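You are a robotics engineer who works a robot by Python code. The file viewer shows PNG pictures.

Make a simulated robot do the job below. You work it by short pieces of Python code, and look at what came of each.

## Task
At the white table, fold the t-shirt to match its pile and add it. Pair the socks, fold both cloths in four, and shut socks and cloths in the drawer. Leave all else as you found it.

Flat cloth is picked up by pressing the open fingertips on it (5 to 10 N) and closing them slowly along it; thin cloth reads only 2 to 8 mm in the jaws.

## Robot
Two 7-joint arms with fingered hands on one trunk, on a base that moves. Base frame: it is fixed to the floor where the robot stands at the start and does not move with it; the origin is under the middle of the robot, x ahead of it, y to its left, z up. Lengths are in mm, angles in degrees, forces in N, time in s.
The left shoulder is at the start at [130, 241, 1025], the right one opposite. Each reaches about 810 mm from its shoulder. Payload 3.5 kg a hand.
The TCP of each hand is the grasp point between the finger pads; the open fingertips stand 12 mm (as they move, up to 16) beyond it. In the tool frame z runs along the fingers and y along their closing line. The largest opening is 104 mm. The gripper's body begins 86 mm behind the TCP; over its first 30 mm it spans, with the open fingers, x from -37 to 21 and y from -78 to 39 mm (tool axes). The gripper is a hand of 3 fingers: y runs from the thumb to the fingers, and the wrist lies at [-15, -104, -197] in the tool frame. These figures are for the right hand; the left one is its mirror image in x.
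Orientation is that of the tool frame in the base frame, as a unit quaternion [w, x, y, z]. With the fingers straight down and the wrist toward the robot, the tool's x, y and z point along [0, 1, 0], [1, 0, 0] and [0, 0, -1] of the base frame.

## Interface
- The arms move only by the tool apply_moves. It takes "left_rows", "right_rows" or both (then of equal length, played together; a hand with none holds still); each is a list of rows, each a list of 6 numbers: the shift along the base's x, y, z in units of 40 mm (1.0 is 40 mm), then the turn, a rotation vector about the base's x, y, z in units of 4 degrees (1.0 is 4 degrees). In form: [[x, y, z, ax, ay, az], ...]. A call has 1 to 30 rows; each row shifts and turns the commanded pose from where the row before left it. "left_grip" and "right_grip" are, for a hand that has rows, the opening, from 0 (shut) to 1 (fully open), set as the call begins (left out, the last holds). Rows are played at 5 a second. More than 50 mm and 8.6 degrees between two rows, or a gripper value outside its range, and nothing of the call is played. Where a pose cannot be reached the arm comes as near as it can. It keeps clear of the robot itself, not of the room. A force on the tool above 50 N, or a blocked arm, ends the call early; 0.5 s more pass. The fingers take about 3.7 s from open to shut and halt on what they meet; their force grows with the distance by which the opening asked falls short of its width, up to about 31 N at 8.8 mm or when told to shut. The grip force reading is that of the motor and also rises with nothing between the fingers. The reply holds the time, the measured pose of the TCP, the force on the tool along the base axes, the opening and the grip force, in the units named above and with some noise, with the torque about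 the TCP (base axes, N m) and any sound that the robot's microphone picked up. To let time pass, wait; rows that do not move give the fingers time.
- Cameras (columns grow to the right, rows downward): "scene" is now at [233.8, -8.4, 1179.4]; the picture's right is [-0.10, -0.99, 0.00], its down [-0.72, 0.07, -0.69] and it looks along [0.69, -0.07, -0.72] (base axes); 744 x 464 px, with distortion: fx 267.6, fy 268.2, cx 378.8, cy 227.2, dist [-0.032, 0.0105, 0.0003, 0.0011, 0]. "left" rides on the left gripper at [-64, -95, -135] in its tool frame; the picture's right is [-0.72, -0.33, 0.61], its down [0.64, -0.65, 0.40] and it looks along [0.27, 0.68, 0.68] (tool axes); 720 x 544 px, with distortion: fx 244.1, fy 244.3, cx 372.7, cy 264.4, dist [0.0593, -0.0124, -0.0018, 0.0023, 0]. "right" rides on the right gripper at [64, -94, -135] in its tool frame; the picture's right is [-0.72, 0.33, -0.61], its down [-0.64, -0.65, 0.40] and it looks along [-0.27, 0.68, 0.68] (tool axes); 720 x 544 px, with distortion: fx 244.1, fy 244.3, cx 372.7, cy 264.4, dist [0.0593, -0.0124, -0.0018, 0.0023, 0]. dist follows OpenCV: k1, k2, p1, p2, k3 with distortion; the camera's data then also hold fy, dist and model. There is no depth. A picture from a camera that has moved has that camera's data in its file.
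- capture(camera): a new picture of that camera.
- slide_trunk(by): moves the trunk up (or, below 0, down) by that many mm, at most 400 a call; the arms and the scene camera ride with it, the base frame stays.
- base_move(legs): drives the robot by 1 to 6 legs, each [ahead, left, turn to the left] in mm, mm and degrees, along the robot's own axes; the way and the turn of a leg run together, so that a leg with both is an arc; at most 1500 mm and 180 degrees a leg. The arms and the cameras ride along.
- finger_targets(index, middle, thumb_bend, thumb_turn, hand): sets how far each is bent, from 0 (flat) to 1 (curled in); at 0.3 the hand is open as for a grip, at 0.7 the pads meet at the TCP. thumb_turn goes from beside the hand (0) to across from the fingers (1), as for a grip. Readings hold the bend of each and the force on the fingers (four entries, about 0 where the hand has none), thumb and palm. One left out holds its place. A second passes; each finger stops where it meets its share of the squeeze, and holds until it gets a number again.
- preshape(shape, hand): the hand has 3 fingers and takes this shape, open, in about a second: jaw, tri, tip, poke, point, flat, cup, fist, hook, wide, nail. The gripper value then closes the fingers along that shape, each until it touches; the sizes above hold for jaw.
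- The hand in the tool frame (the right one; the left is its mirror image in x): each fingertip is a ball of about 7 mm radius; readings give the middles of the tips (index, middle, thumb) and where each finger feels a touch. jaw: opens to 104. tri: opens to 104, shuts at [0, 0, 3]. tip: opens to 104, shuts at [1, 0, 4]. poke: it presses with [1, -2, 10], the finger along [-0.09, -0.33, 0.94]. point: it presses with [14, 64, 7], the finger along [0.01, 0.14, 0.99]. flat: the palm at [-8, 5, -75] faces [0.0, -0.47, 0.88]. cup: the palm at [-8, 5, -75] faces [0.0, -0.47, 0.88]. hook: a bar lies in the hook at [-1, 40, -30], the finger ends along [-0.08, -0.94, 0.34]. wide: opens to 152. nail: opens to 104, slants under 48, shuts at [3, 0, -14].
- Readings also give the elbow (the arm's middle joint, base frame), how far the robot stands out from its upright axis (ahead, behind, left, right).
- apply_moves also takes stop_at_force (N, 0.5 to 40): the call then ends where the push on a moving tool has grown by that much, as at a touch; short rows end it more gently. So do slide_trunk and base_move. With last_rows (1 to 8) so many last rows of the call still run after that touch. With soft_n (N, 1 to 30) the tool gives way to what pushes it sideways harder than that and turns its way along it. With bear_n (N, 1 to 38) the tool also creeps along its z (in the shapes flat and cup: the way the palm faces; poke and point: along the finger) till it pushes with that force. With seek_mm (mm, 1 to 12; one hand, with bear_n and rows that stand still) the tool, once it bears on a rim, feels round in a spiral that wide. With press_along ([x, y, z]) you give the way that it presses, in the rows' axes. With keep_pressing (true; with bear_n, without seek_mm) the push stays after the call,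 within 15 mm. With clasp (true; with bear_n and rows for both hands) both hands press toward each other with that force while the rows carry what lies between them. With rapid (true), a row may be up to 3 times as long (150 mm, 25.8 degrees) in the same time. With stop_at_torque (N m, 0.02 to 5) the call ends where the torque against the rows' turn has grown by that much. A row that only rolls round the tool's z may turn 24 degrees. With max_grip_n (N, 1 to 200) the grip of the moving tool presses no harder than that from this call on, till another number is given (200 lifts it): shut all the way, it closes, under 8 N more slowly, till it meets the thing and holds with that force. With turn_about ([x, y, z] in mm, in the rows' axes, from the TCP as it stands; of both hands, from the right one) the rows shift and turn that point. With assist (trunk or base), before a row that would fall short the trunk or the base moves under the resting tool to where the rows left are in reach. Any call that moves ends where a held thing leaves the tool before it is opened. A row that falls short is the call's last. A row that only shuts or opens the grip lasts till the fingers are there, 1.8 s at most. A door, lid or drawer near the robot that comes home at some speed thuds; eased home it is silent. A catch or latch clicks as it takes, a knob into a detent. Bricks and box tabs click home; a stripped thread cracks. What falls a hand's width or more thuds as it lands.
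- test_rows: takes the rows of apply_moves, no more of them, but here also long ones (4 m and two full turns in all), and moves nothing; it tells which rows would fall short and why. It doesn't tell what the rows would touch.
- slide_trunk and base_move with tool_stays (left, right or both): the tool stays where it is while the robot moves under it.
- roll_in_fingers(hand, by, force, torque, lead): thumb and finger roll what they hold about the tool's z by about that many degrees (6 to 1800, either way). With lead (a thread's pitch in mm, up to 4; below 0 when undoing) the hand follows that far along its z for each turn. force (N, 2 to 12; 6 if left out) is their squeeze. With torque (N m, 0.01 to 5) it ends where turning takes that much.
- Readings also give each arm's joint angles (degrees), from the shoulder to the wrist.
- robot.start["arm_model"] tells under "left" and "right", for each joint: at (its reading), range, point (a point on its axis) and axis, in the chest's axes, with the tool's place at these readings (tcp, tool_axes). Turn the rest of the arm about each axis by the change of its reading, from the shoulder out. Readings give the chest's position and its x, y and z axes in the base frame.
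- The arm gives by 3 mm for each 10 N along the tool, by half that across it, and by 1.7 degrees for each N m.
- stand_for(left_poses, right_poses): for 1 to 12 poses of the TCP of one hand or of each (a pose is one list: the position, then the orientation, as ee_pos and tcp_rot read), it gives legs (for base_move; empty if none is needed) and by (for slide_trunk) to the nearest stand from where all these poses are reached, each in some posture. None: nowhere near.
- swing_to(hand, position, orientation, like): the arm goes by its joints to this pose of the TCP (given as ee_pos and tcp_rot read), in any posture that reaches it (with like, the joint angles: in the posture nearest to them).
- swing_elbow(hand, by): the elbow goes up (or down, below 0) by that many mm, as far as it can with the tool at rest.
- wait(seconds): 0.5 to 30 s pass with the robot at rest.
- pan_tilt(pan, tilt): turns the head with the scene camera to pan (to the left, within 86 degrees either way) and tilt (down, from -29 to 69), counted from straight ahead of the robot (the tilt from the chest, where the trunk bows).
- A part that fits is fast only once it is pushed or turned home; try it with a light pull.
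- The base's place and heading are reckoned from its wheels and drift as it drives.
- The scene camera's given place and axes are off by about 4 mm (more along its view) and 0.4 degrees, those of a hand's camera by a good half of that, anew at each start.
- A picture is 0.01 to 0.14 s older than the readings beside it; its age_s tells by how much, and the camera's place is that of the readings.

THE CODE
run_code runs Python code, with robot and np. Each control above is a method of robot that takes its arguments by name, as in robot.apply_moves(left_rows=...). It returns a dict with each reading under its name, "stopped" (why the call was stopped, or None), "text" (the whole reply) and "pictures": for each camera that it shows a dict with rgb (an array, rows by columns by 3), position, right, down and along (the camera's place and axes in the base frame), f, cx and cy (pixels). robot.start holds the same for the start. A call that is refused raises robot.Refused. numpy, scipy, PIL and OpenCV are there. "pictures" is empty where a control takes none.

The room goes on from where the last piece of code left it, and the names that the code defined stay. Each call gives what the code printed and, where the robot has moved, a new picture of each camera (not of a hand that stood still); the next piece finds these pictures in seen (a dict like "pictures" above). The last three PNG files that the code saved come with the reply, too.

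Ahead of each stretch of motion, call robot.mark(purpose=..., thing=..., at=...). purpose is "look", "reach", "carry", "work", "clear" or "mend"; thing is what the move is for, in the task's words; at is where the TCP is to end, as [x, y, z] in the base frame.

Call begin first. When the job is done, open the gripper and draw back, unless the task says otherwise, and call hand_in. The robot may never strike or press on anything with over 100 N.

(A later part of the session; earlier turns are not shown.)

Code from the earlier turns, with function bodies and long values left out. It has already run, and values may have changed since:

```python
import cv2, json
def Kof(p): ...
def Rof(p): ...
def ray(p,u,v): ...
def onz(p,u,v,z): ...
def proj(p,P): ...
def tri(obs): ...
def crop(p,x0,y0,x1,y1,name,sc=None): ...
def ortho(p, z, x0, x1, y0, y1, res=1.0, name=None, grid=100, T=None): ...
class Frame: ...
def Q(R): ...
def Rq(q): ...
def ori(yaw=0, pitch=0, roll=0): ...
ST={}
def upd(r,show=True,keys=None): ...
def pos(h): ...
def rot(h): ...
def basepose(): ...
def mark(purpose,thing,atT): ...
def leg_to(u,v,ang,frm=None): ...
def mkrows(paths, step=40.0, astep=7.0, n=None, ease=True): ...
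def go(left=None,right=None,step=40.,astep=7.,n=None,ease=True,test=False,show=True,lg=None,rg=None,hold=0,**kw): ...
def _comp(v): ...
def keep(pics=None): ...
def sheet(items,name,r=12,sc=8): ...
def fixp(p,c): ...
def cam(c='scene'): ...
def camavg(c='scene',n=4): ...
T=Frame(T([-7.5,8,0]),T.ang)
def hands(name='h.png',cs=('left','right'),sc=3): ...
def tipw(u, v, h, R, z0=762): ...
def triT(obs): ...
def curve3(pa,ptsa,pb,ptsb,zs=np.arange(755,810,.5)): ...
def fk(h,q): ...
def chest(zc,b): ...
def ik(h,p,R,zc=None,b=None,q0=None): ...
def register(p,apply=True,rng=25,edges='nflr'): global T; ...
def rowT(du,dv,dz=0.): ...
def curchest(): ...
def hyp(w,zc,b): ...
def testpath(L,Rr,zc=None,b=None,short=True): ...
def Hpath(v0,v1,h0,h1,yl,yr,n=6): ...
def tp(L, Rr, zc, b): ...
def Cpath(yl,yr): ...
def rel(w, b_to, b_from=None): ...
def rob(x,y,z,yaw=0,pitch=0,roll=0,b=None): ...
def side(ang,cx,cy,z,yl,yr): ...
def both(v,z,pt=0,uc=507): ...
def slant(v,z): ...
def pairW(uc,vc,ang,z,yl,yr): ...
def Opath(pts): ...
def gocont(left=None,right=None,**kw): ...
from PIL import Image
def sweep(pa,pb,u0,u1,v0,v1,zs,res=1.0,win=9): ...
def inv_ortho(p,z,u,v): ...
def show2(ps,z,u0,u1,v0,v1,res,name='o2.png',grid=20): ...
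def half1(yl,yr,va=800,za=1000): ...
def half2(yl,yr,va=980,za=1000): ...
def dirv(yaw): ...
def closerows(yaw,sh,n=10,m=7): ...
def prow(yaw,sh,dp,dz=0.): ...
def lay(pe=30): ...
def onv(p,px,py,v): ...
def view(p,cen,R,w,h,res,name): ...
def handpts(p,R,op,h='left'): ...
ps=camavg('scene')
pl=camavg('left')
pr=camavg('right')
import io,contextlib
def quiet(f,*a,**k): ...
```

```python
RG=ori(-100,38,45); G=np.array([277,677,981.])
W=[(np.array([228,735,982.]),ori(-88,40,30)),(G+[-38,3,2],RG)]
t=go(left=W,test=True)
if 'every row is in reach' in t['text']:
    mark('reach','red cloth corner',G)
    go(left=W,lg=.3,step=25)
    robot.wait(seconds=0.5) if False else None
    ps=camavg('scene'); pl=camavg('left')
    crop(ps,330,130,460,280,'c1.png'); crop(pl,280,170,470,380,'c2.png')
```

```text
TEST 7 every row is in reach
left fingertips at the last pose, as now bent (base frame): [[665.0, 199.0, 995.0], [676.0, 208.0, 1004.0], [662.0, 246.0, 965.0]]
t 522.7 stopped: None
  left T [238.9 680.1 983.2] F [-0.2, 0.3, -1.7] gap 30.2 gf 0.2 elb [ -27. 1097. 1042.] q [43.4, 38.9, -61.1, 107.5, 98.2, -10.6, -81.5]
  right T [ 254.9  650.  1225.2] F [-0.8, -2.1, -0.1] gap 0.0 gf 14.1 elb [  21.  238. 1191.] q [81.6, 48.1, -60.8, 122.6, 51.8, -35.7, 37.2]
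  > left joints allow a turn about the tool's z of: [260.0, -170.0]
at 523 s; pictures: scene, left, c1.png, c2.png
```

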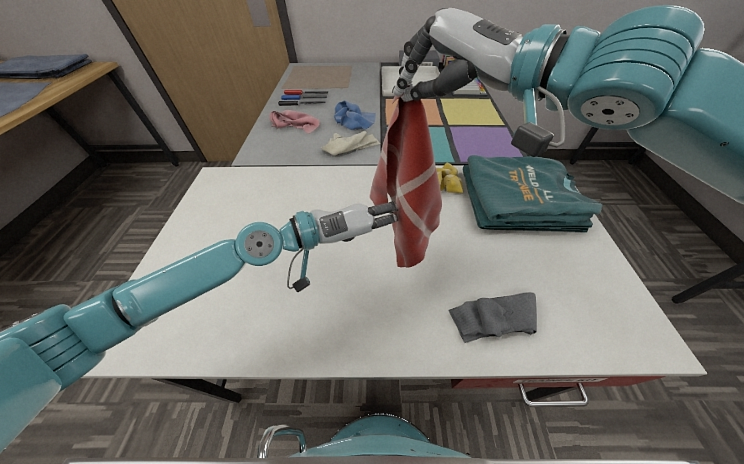

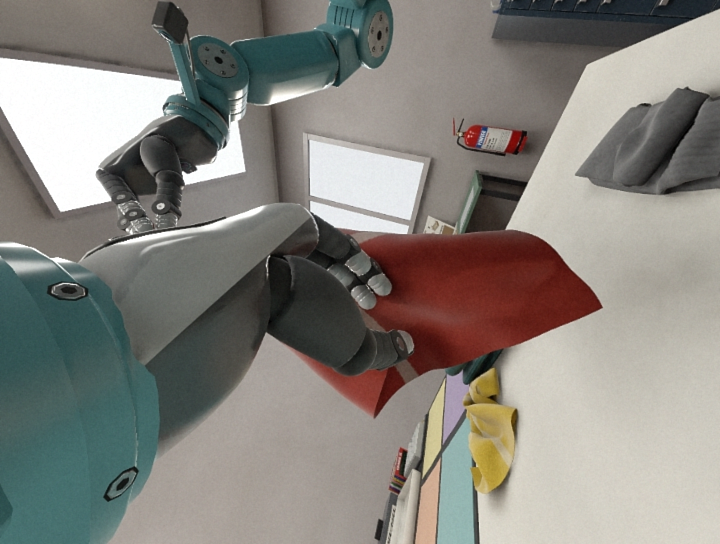

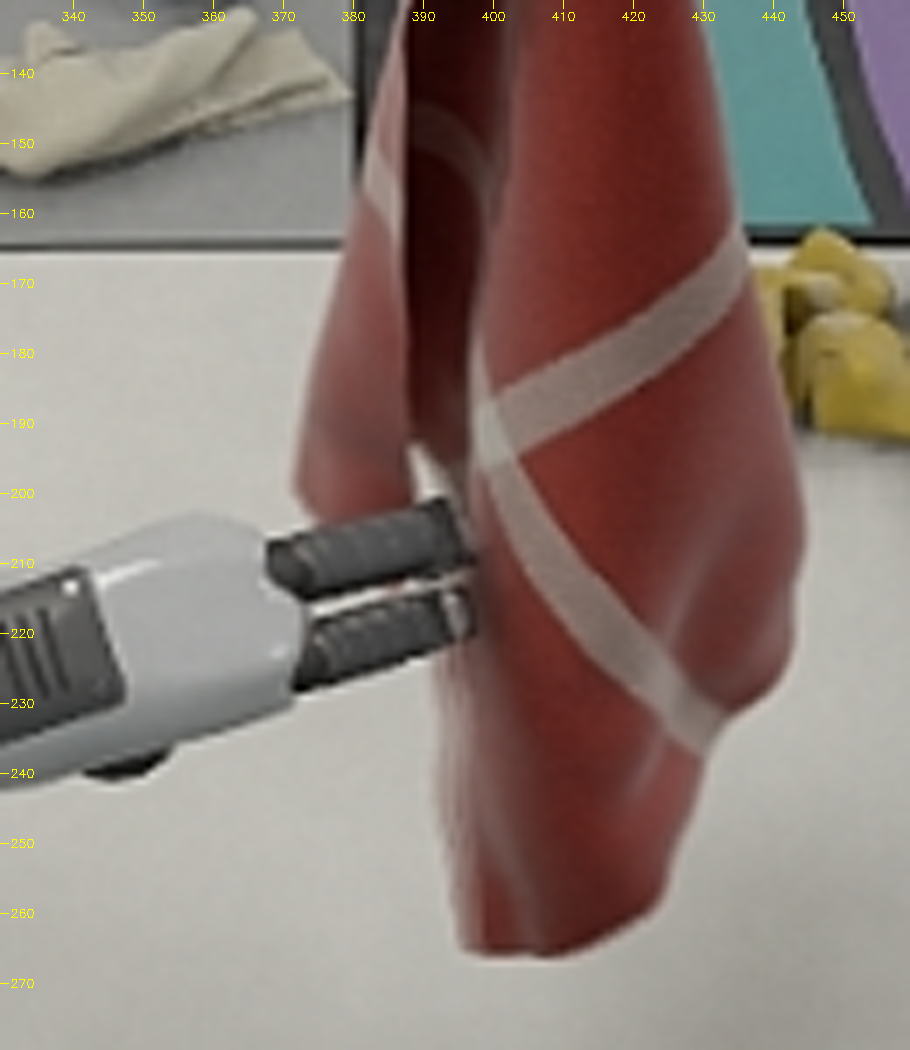

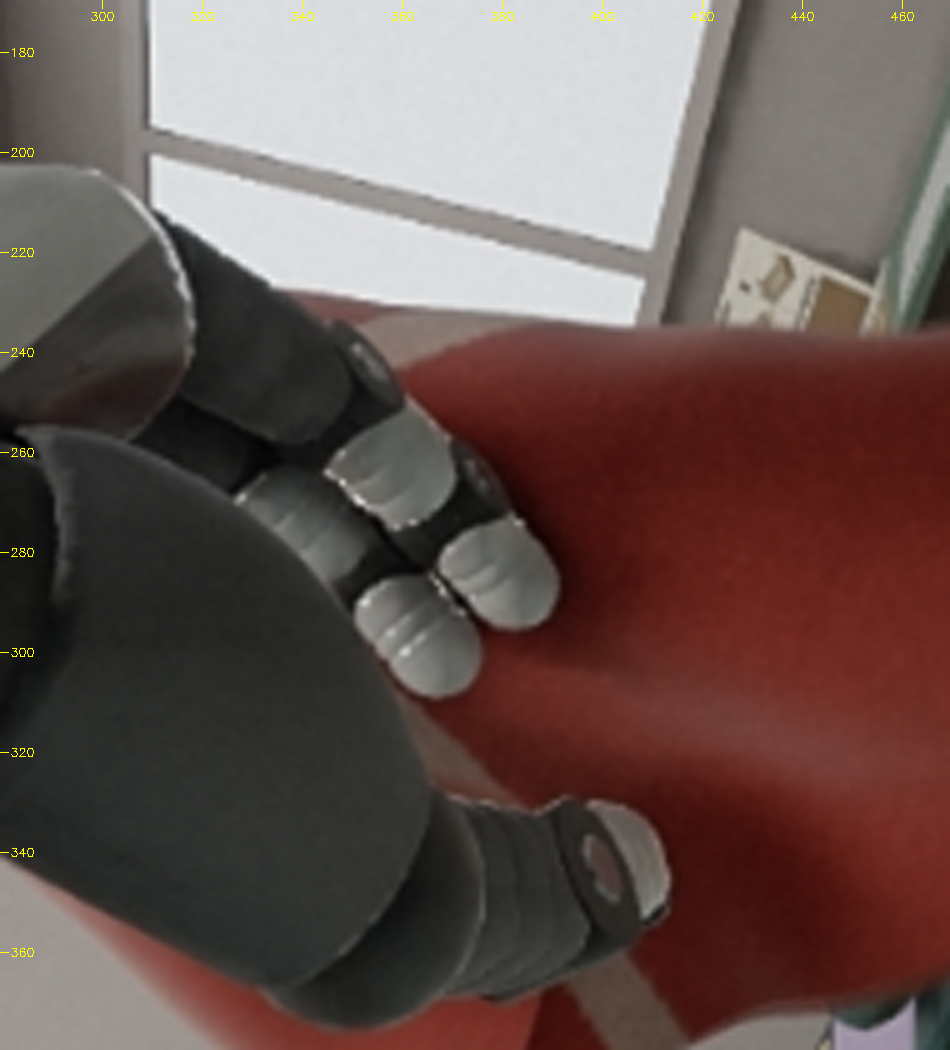

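```python
ps=camavg('scene'); pl=camavg('left')
crop(ps,360,185,410,235,'c1.png'); crop(pl,330,300,440,430,'c2.png')
for P in [(270,670,970),(260,670,968),(250,670,968),(270,680,970),(295,685,969)]:
    print(P,proj(ps,T(P)).round(1),proj(pl,T(P)).round(1))
print(triT([(ps,372,200),(pl,375,417)]))
print([T.inv(x).round() for x in ST['left_fingertips']] if 'left_fingertips' in ST else [k for k in ST])
```

```text
(270, 670, 970) [[385.6 211.2]] [[395.3 337.2]]
(260, 670, 968) [[385.7 215.4]] [[400.2 329.4]]
(250, 670, 968) [[385.8 219. ]] [[402.8 320.3]]
(270, 680, 970) [[380.8 211.2]] [[392.3 346.8]]
(295, 685, 969) [[378.4 203. ]] [[386.4 372.6]]
(array([313.2, 704.1, 965.2]), [6.2, 6.2])
[array([-459.,  687.,    4.]), array([-444.,  681.,    3.]), array([-467.,  641.,    4.])]
at 526 s; pictures: c1.png, c2.png
```

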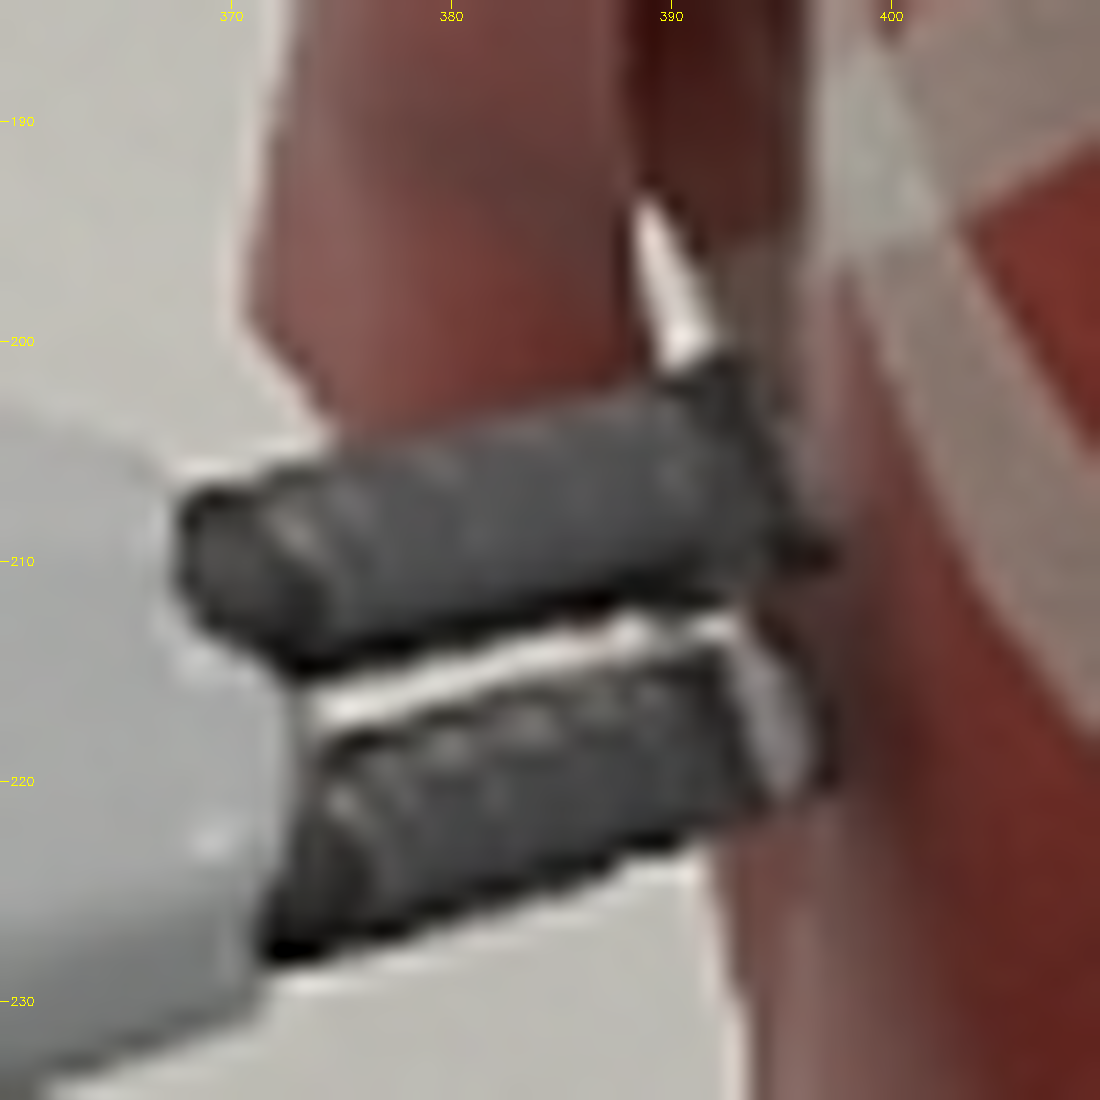

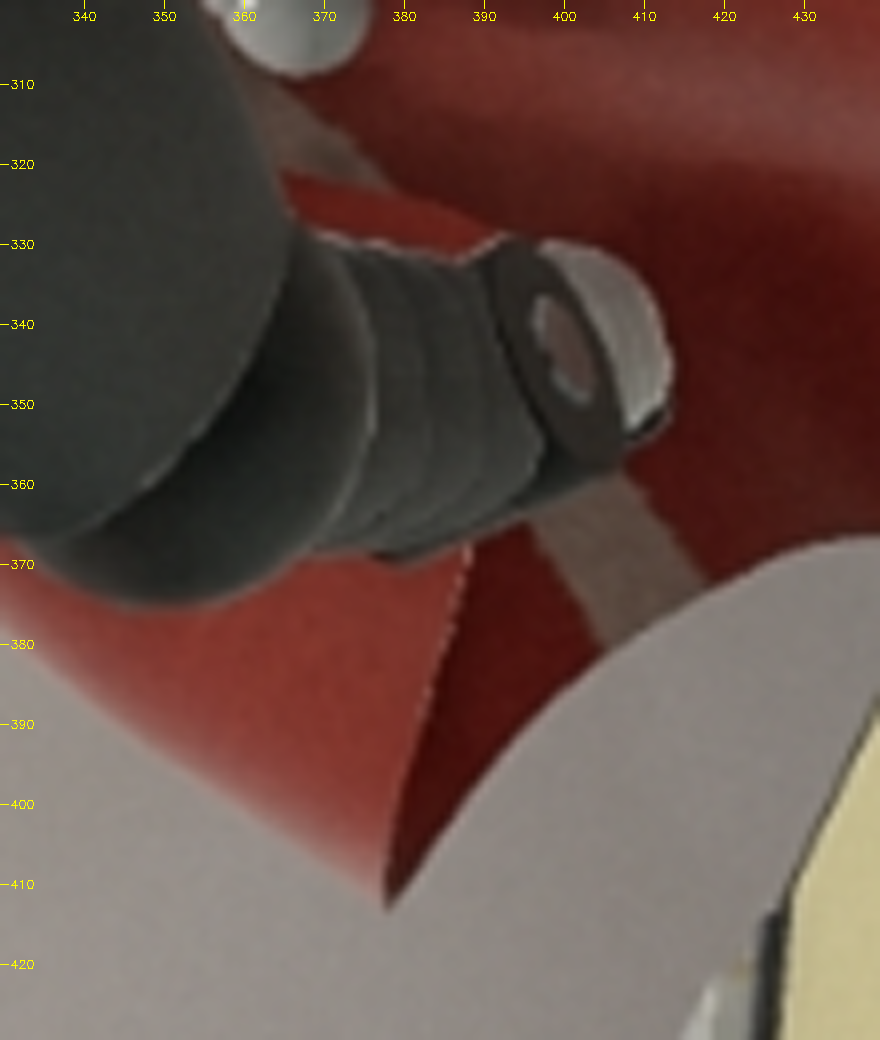

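```python
W=[(np.array([246,672,983.]),RG),(np.array([266,671,983.]),RG),(np.array([277,675,982.]),RG)]
mark('reach','red cloth corner',W[-1][0])
go(left=W,step=10,hold=1)
ps=camavg('scene'); pl=camavg('left')
crop(ps,350,150,430,250,'c1.png'); crop(pl,300,230,460,420,'c2.png')
```

```text
t 528.0 stopped: None
  left T [277.6 675.7 982.5] F [0.2, -0.7, -2.1] gap 30.2 gf 0.0 elb [ -17. 1066. 1027.] q [42.6, 31.9, -53.4, 97.6, 106.1, -19.8, -92.3]
  right T [ 254.9  649.8 1225.1] F [-1.2, -1.9, -0.6] gap 0.0 gf 13.6 elb [  21.  238. 1191.] q [81.6, 48.1, -60.8, 122.6, 51.8, -35.7, 37.2]
  > left joints allow a turn about the tool's z of: [260.0, -170.0]
at 529 s; pictures: scene, left, c1.png, c2.png
```

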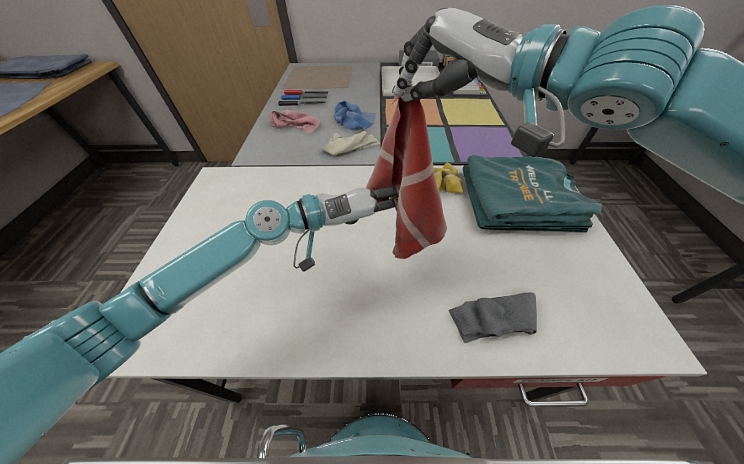

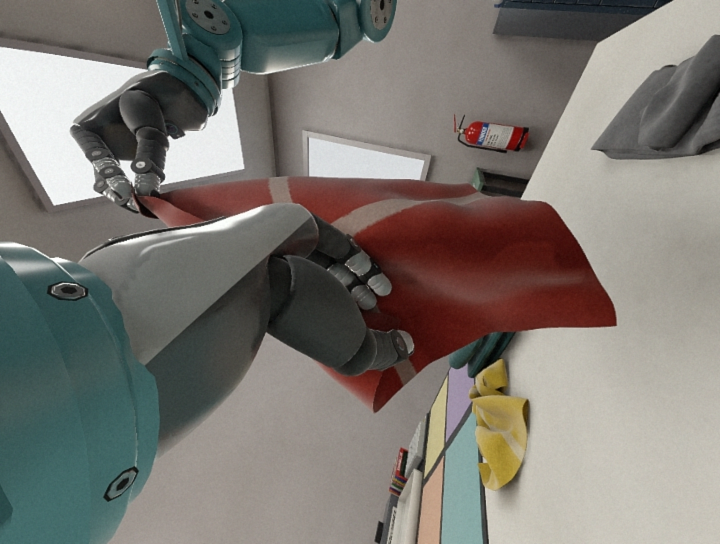

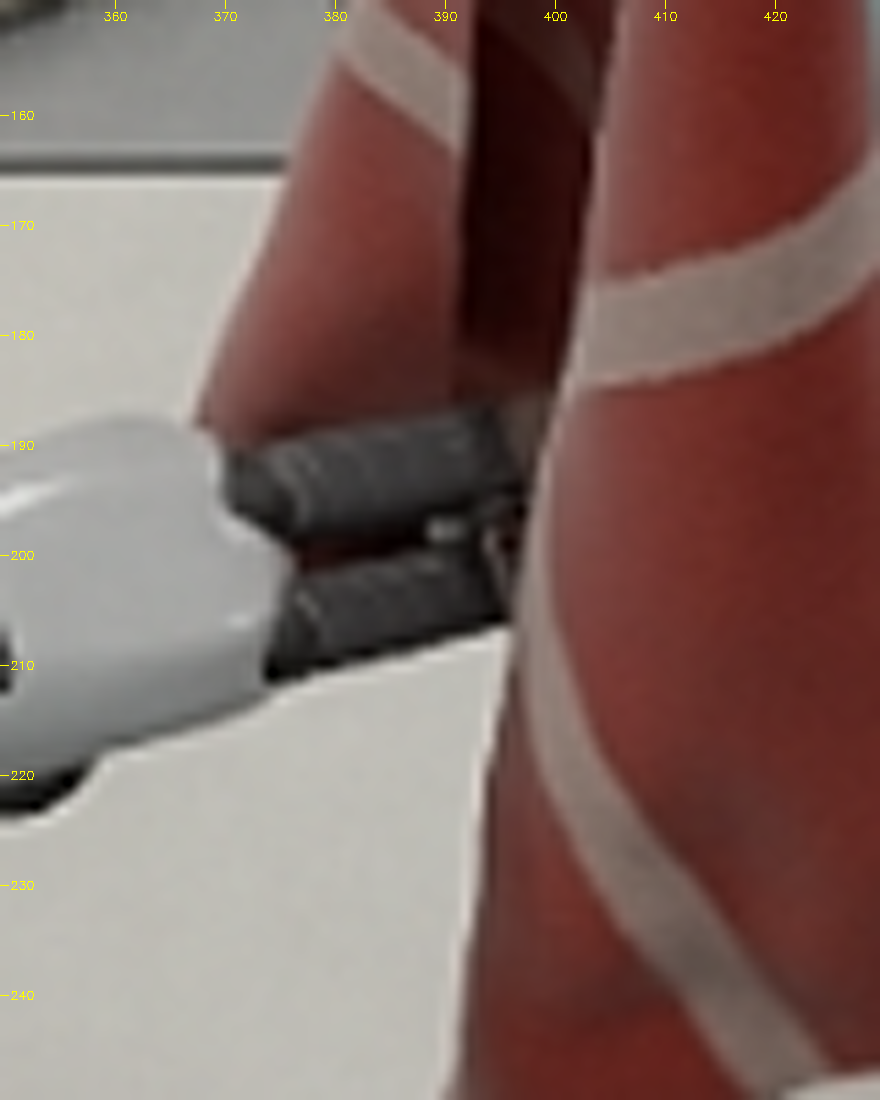

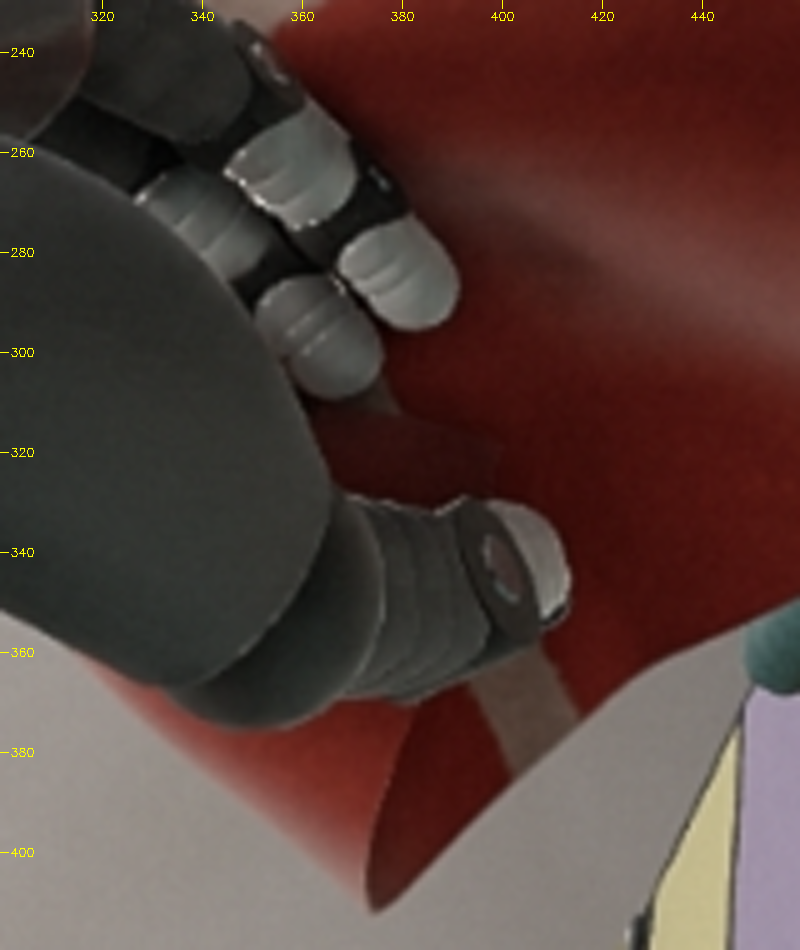

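```python
ps=camavg('scene',6); pl=camavg('left',6); pr=camavg('right',4)
def gam(p,g=.55):
    q=dict(p); q['rgb']=(255*(p['rgb']/255.)**g).astype(np.uint8); return q
crop(gam(ps),360,170,410,220,'c1.png'); crop(gam(pl),340,270,430,370,'c2.png'); crop(gam(pr),100,250,450,544,'c3.png')
for v in (655,660,665,670,675):
    X=onv(pl,399,319,v); print(v,X,proj(ps,T(X)).round(1),'| edge',onv(pl,370,311,v),proj(ps,T(onv(pl,370,311,v))).round(1))
print(handpts(pos('left'),rot('left'),.3))
```

```text
655 [299.2 655.  971.3] [[392.3 200.8]] | edge [301.1 655.  996.2] [[392.7 191.6]]
660 [294.5 660.  971.1] [[390.  202.4]] | edge [296.4 660.  995.2] [[390.4 193.5]]
665 [289.8 665.  970.9] [[387.8 204. ]] | edge [291.6 665.  994.2] [[388.  195.5]]
670 [285.1 670.  970.7] [[385.5 205.7]] | edge [286.9 670.  993.2] [[385.6 197.4]]
675 [280.4 675.  970.6] [[383.1 207.4]] | edge [282.1 675.  992.2] [[383.2 199.4]]
{'index': [272.0, 654.0, 991.0], 'middle': [285.0, 659.0, 1000.0], 'thumb': [283.0, 692.0, 967.0], 'pip': [257.0, 658.0, 1022.0], 'knuckle': [232.0, 679.0, 1045.0], 'back': [206.0, 713.0, 1063.0], 'thumb2': [263.0, 732.0, 973.0], 'cam': [158.0, 805.0, 964.0], 'wrist': [182.0, 870.0, 1037.0]}
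at 531 s; pictures: c1.png, c2.png, c3.png
```

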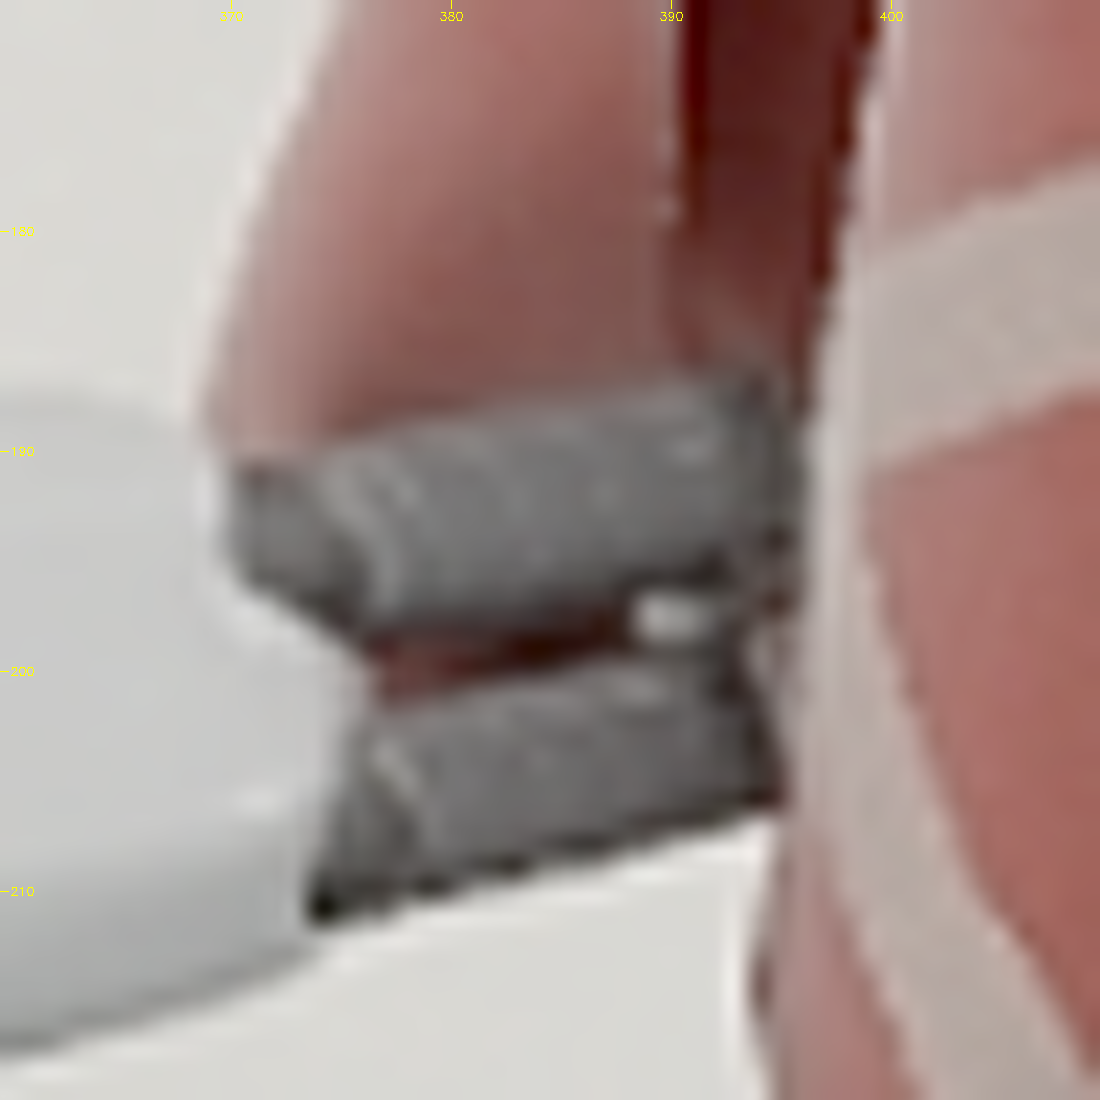

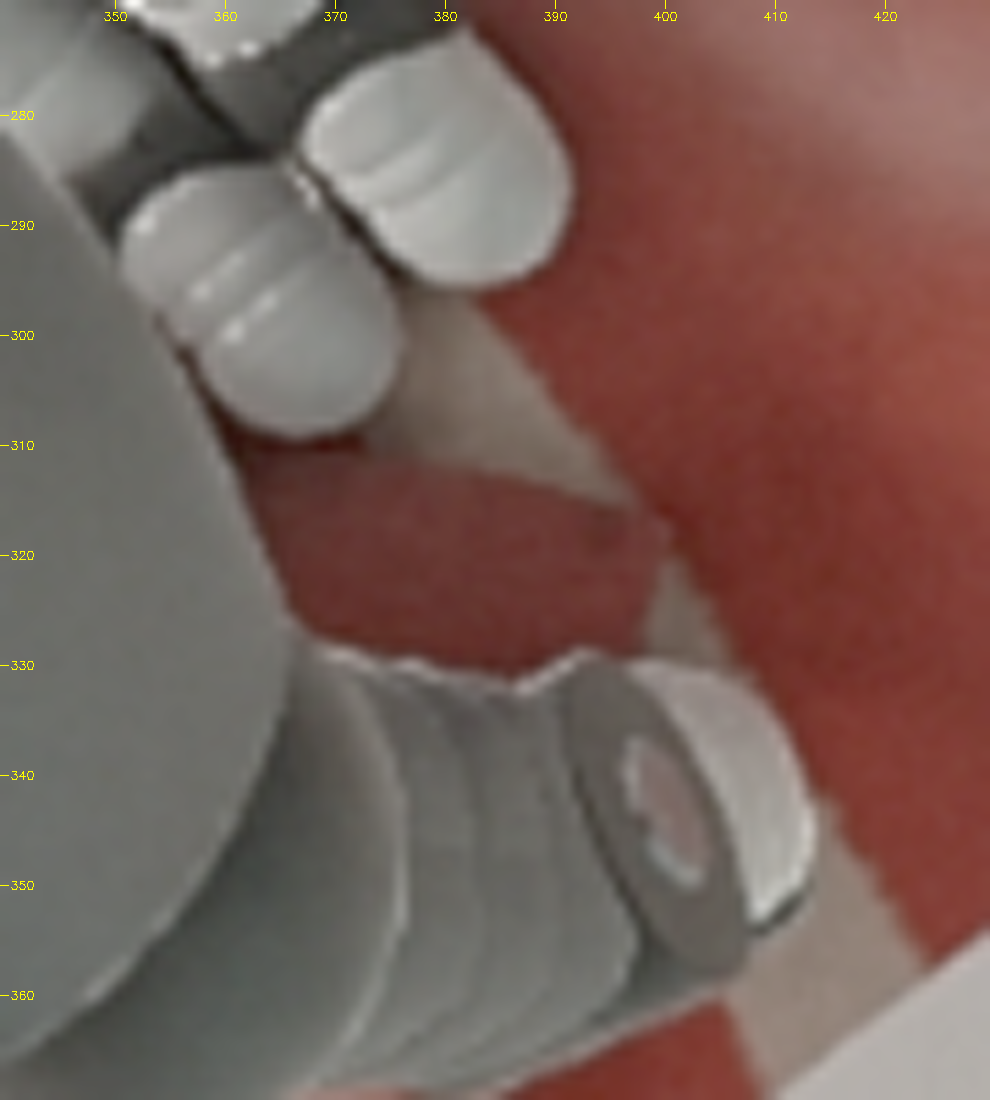

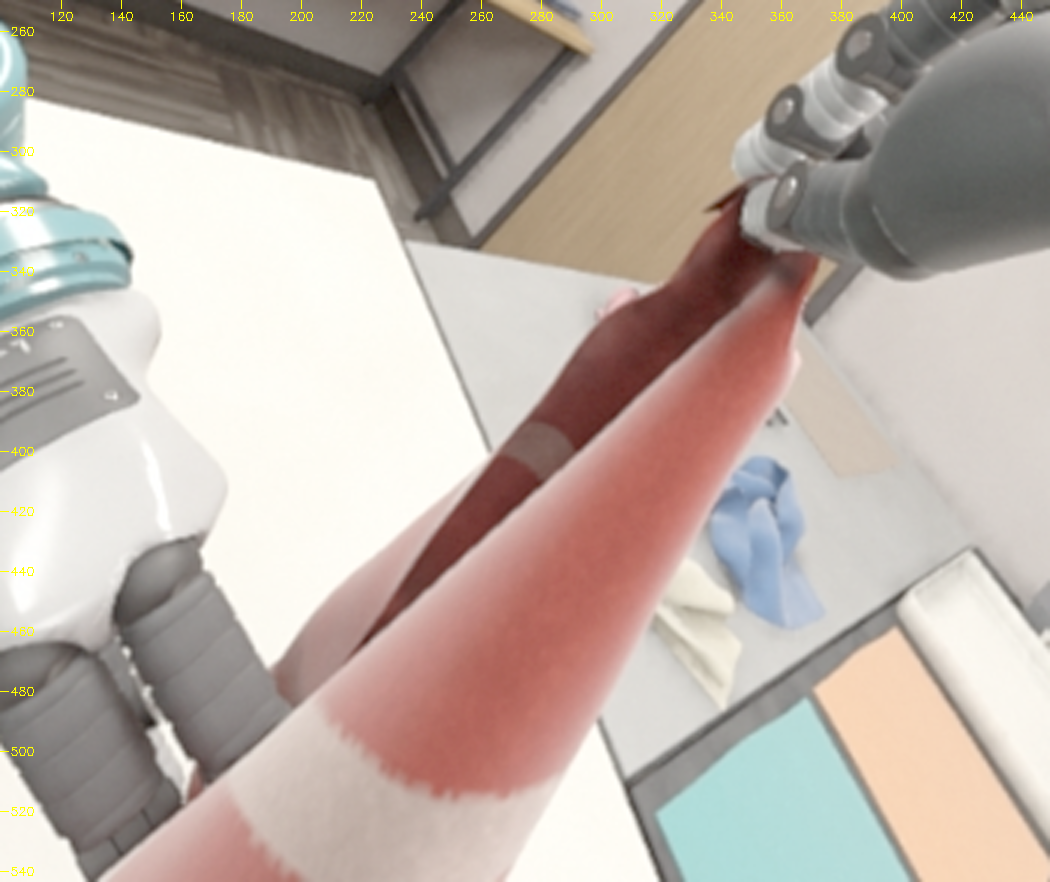

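```python
W=[(np.array([276,667,982.]),RG),(np.array([288,664,982.]),RG)]
mark('reach','red cloth corner',W[-1][0])
go(left=W,step=8,hold=2)
ps=camavg('scene',4); pl=camavg('left',4)
crop(gam(ps),350,150,430,230,'c1.png'); crop(gam(pl),320,250,440,420,'c2.png')
```

```text
t 531.8 stopped: None
  left T [287.5 663.5 982.2] F [-0.3, -0.3, -1.8] gap 30.2 gf 0.0 elb [  -9. 1054. 1026.] q [43.7, 29.2, -53.9, 94.9, 104.8, -19.3, -92.2]
  right T [ 254.8  649.9 1225.2] F [-1.1, -1.8, -0.7] gap 0.0 gf 14.1 elb [  21.  238. 1191.] q [81.6, 48.1, -60.8, 122.6, 51.8, -35.7, 37.2]
  > left_mean force: [-0.38, -0.37, -1.91]
  > right_mean force: [-1.3, -1.76, -0.62]
  > left joints allow a turn about the tool's z of: [260.0, -170.0]
at 532 s; pictures: scene, left, c1.png, c2.png
```

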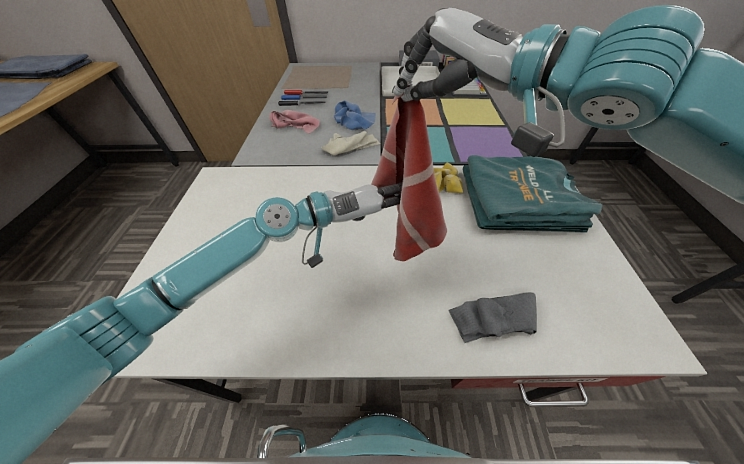

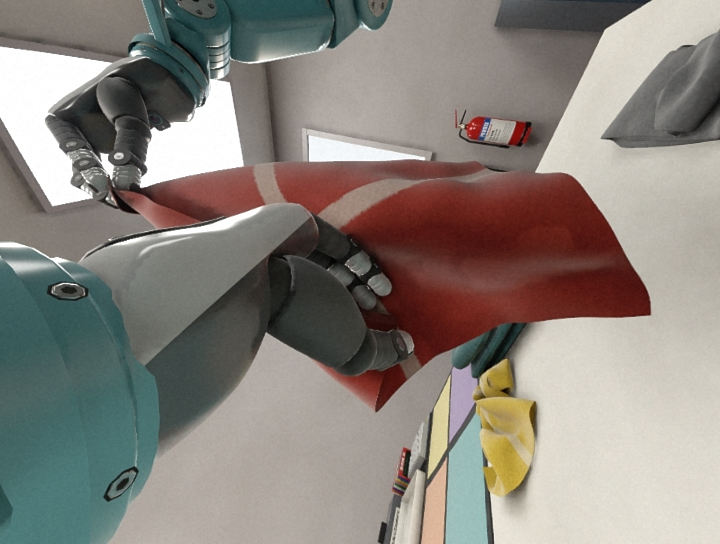

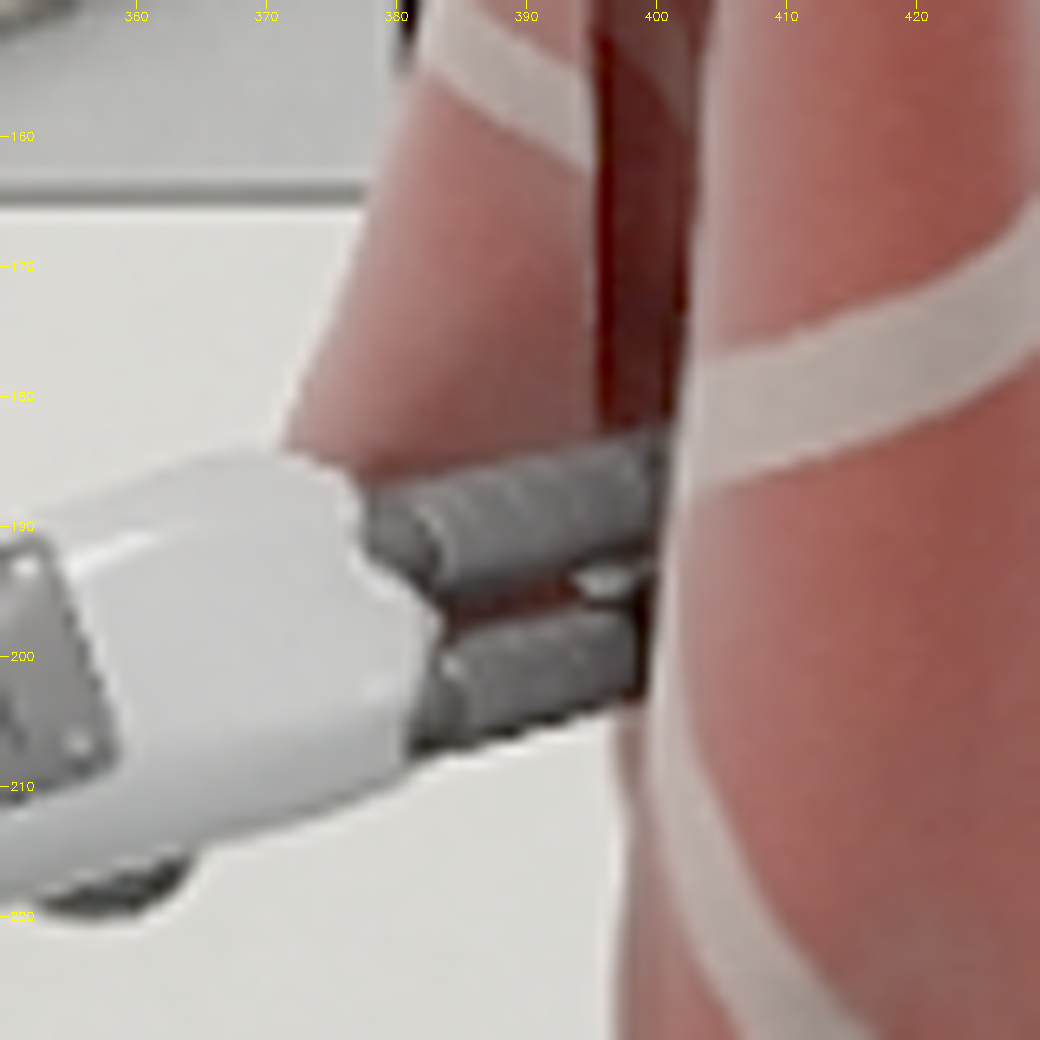

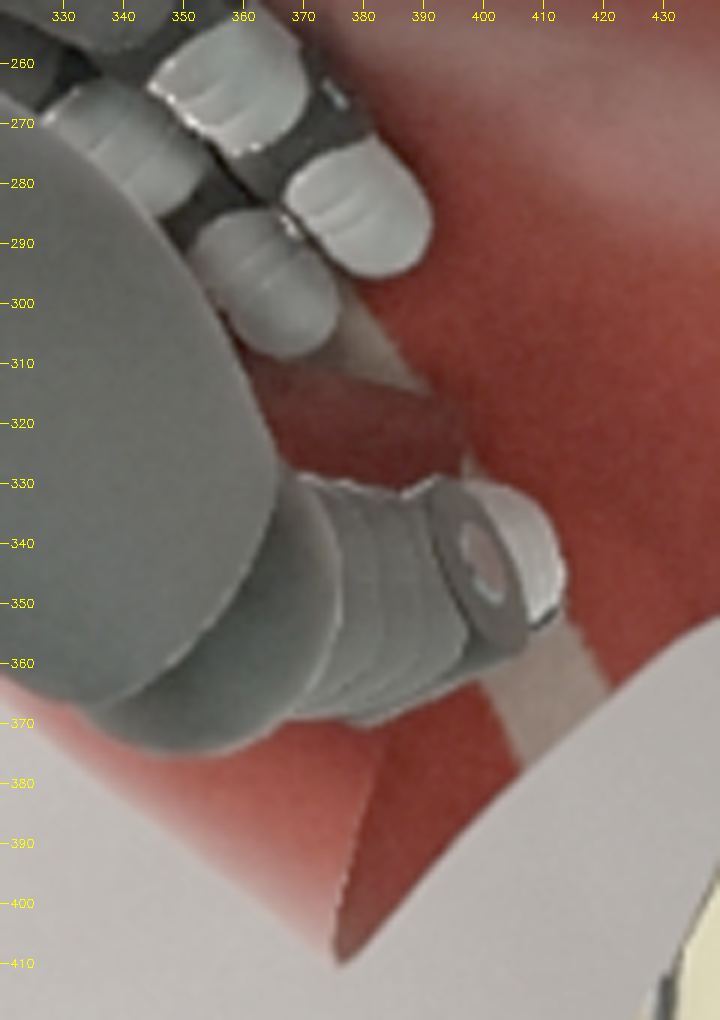

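```python
W=[(np.array([246,664,982.]),RG)]
mark('reach','red cloth corner',W[-1][0])
go(left=W,step=14,hold=2)
ps=camavg('scene',4); pl=camavg('left',4)
crop(gam(ps),350,150,430,240,'c1.png'); crop(gam(pl),320,250,440,420,'c2.png')
```

```text
t 533.8 stopped: None
  left T [246.3 664.2 981.9] F [0.3, -0.4, -1.9] gap 30.2 gf 0.1 elb [ -15. 1085. 1042.] q [45.8, 36.2, -63.2, 104.7, 97.6, -10.0, -80.5]
  right T [ 255.   649.8 1225.1] F [-0.7, -1.5, -0.7] gap 0.0 gf 13.5 elb [  21.  238. 1191.] q [81.6, 48.1, -60.8, 122.6, 51.8, -35.7, 37.2]
  > left_mean force: [0.0, -0.16, -1.7]
  > right_mean force: [-1.15, -1.36, -0.64]
  > left joints allow a turn about the tool's z of: [260.0, -170.0]
at 534 s; pictures: scene, left, c1.png, c2.png
```

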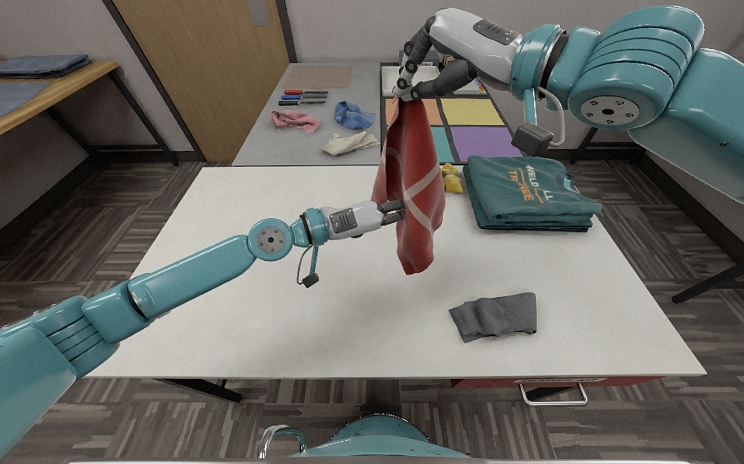

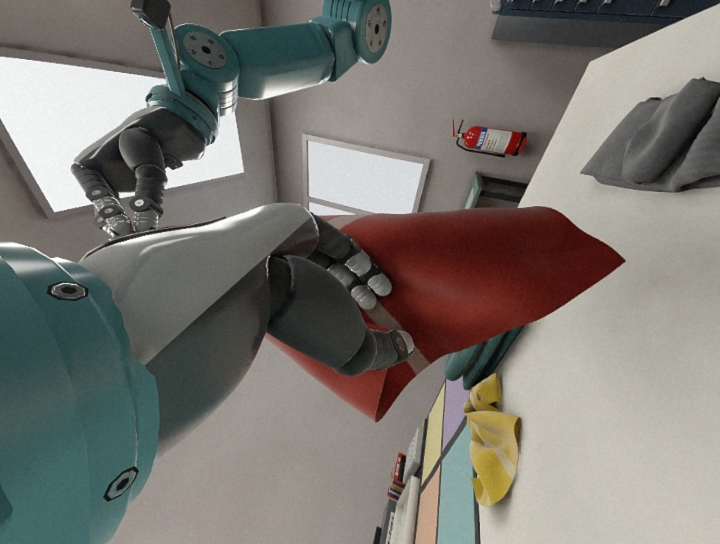

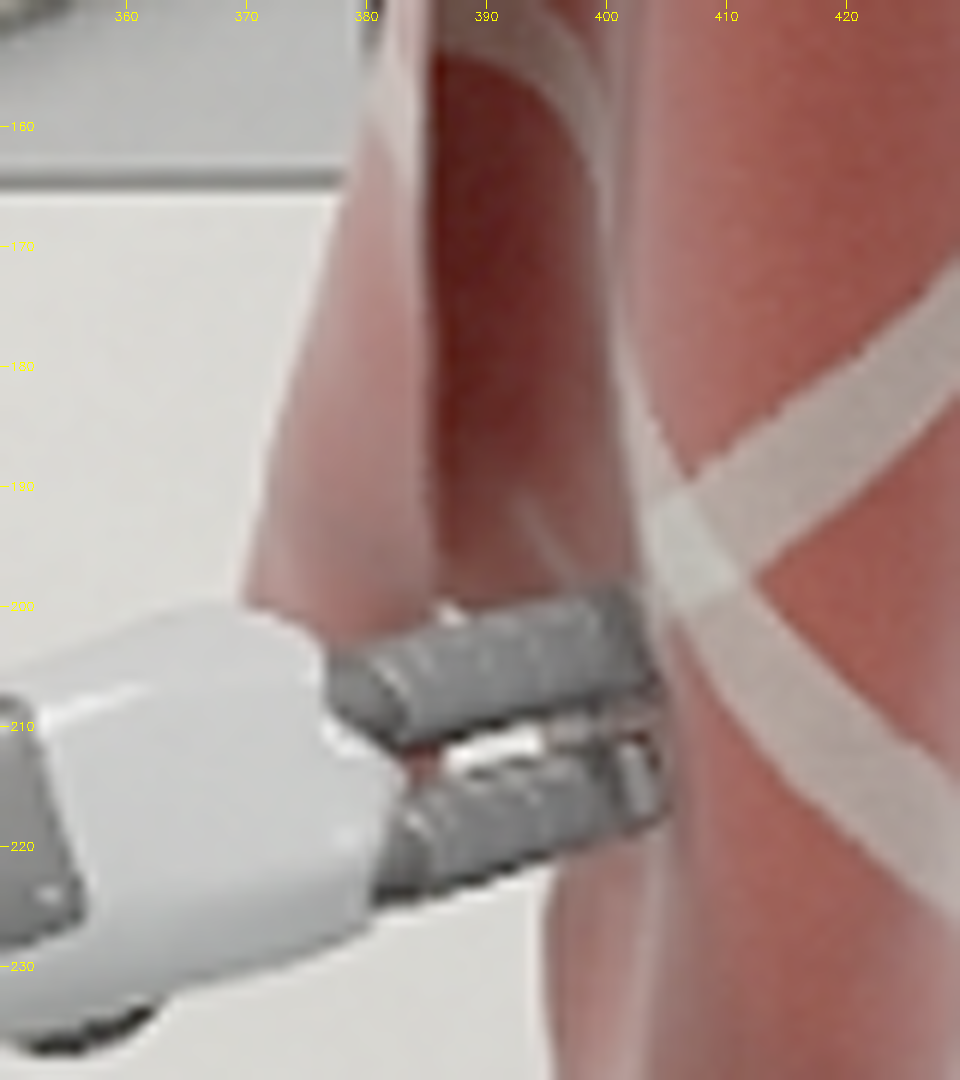

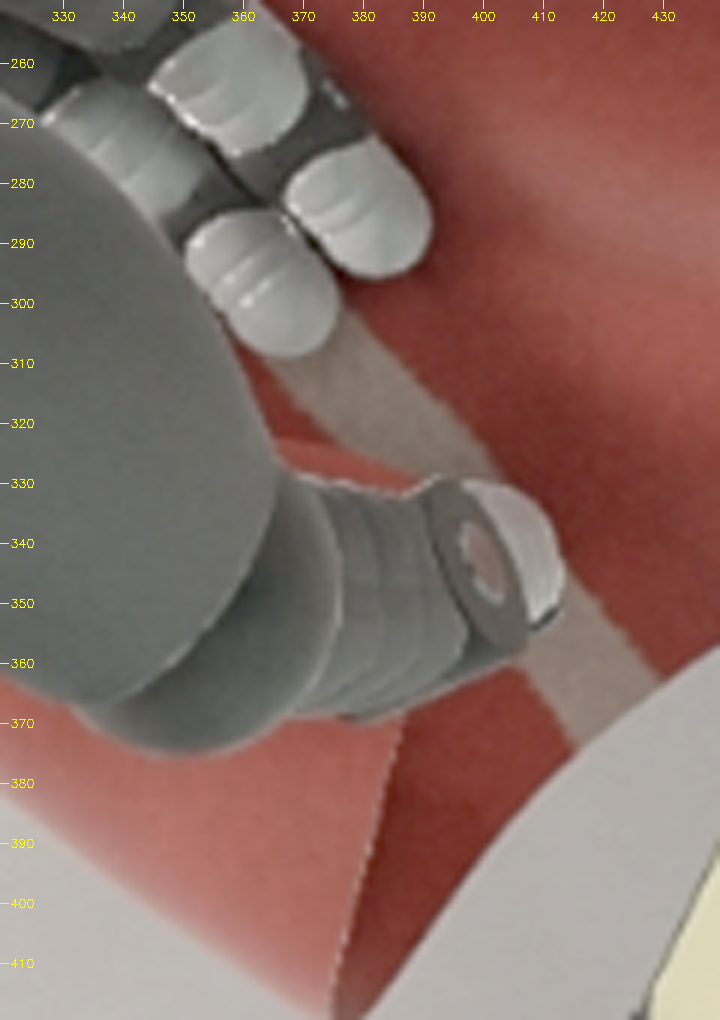

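```python
print(onv(pl,370,323,670),onv(pl,390,330,671))
W=[(np.array([268,667,982.]),RG),(np.array([281,673,982.]),RG)]
mark('reach','red cloth corner',W[-1][0])
go(left=W,step=12,hold=2)
ps=camavg('scene',4); pl=camavg('left',4)
crop(gam(ps),350,150,430,240,'c1.png'); crop(gam(pl),320,250,440,420,'c2.png')
```

```text
[255.2 670.  988.6] [254.1 671.  973.6]
t 535.7 stopped: None
  left T [280.7 673.  981.7] F [-0.3, -0.6, -1.6] gap 30.2 gf 0.1 elb [ -16. 1063. 1026.] q [42.7, 31.1, -53.3, 96.6, 107.0, -19.9, -94.0]
  right T [ 254.9  649.9 1225.2] F [-0.9, -1.8, -0.5] gap 0.0 gf 14.4 elb [  21.  238. 1191.] q [81.6, 48.1, -60.8, 122.6, 51.8, -35.7, 37.2]
  > left_mean force: [-0.26, -0.27, -1.89]
  > right_mean force: [-1.06, -1.77, -0.67]
  > left joints allow a turn about the tool's z of: [260.0, -170.0]
at 536 s; pictures: scene, left, c1.png, c2.png
```

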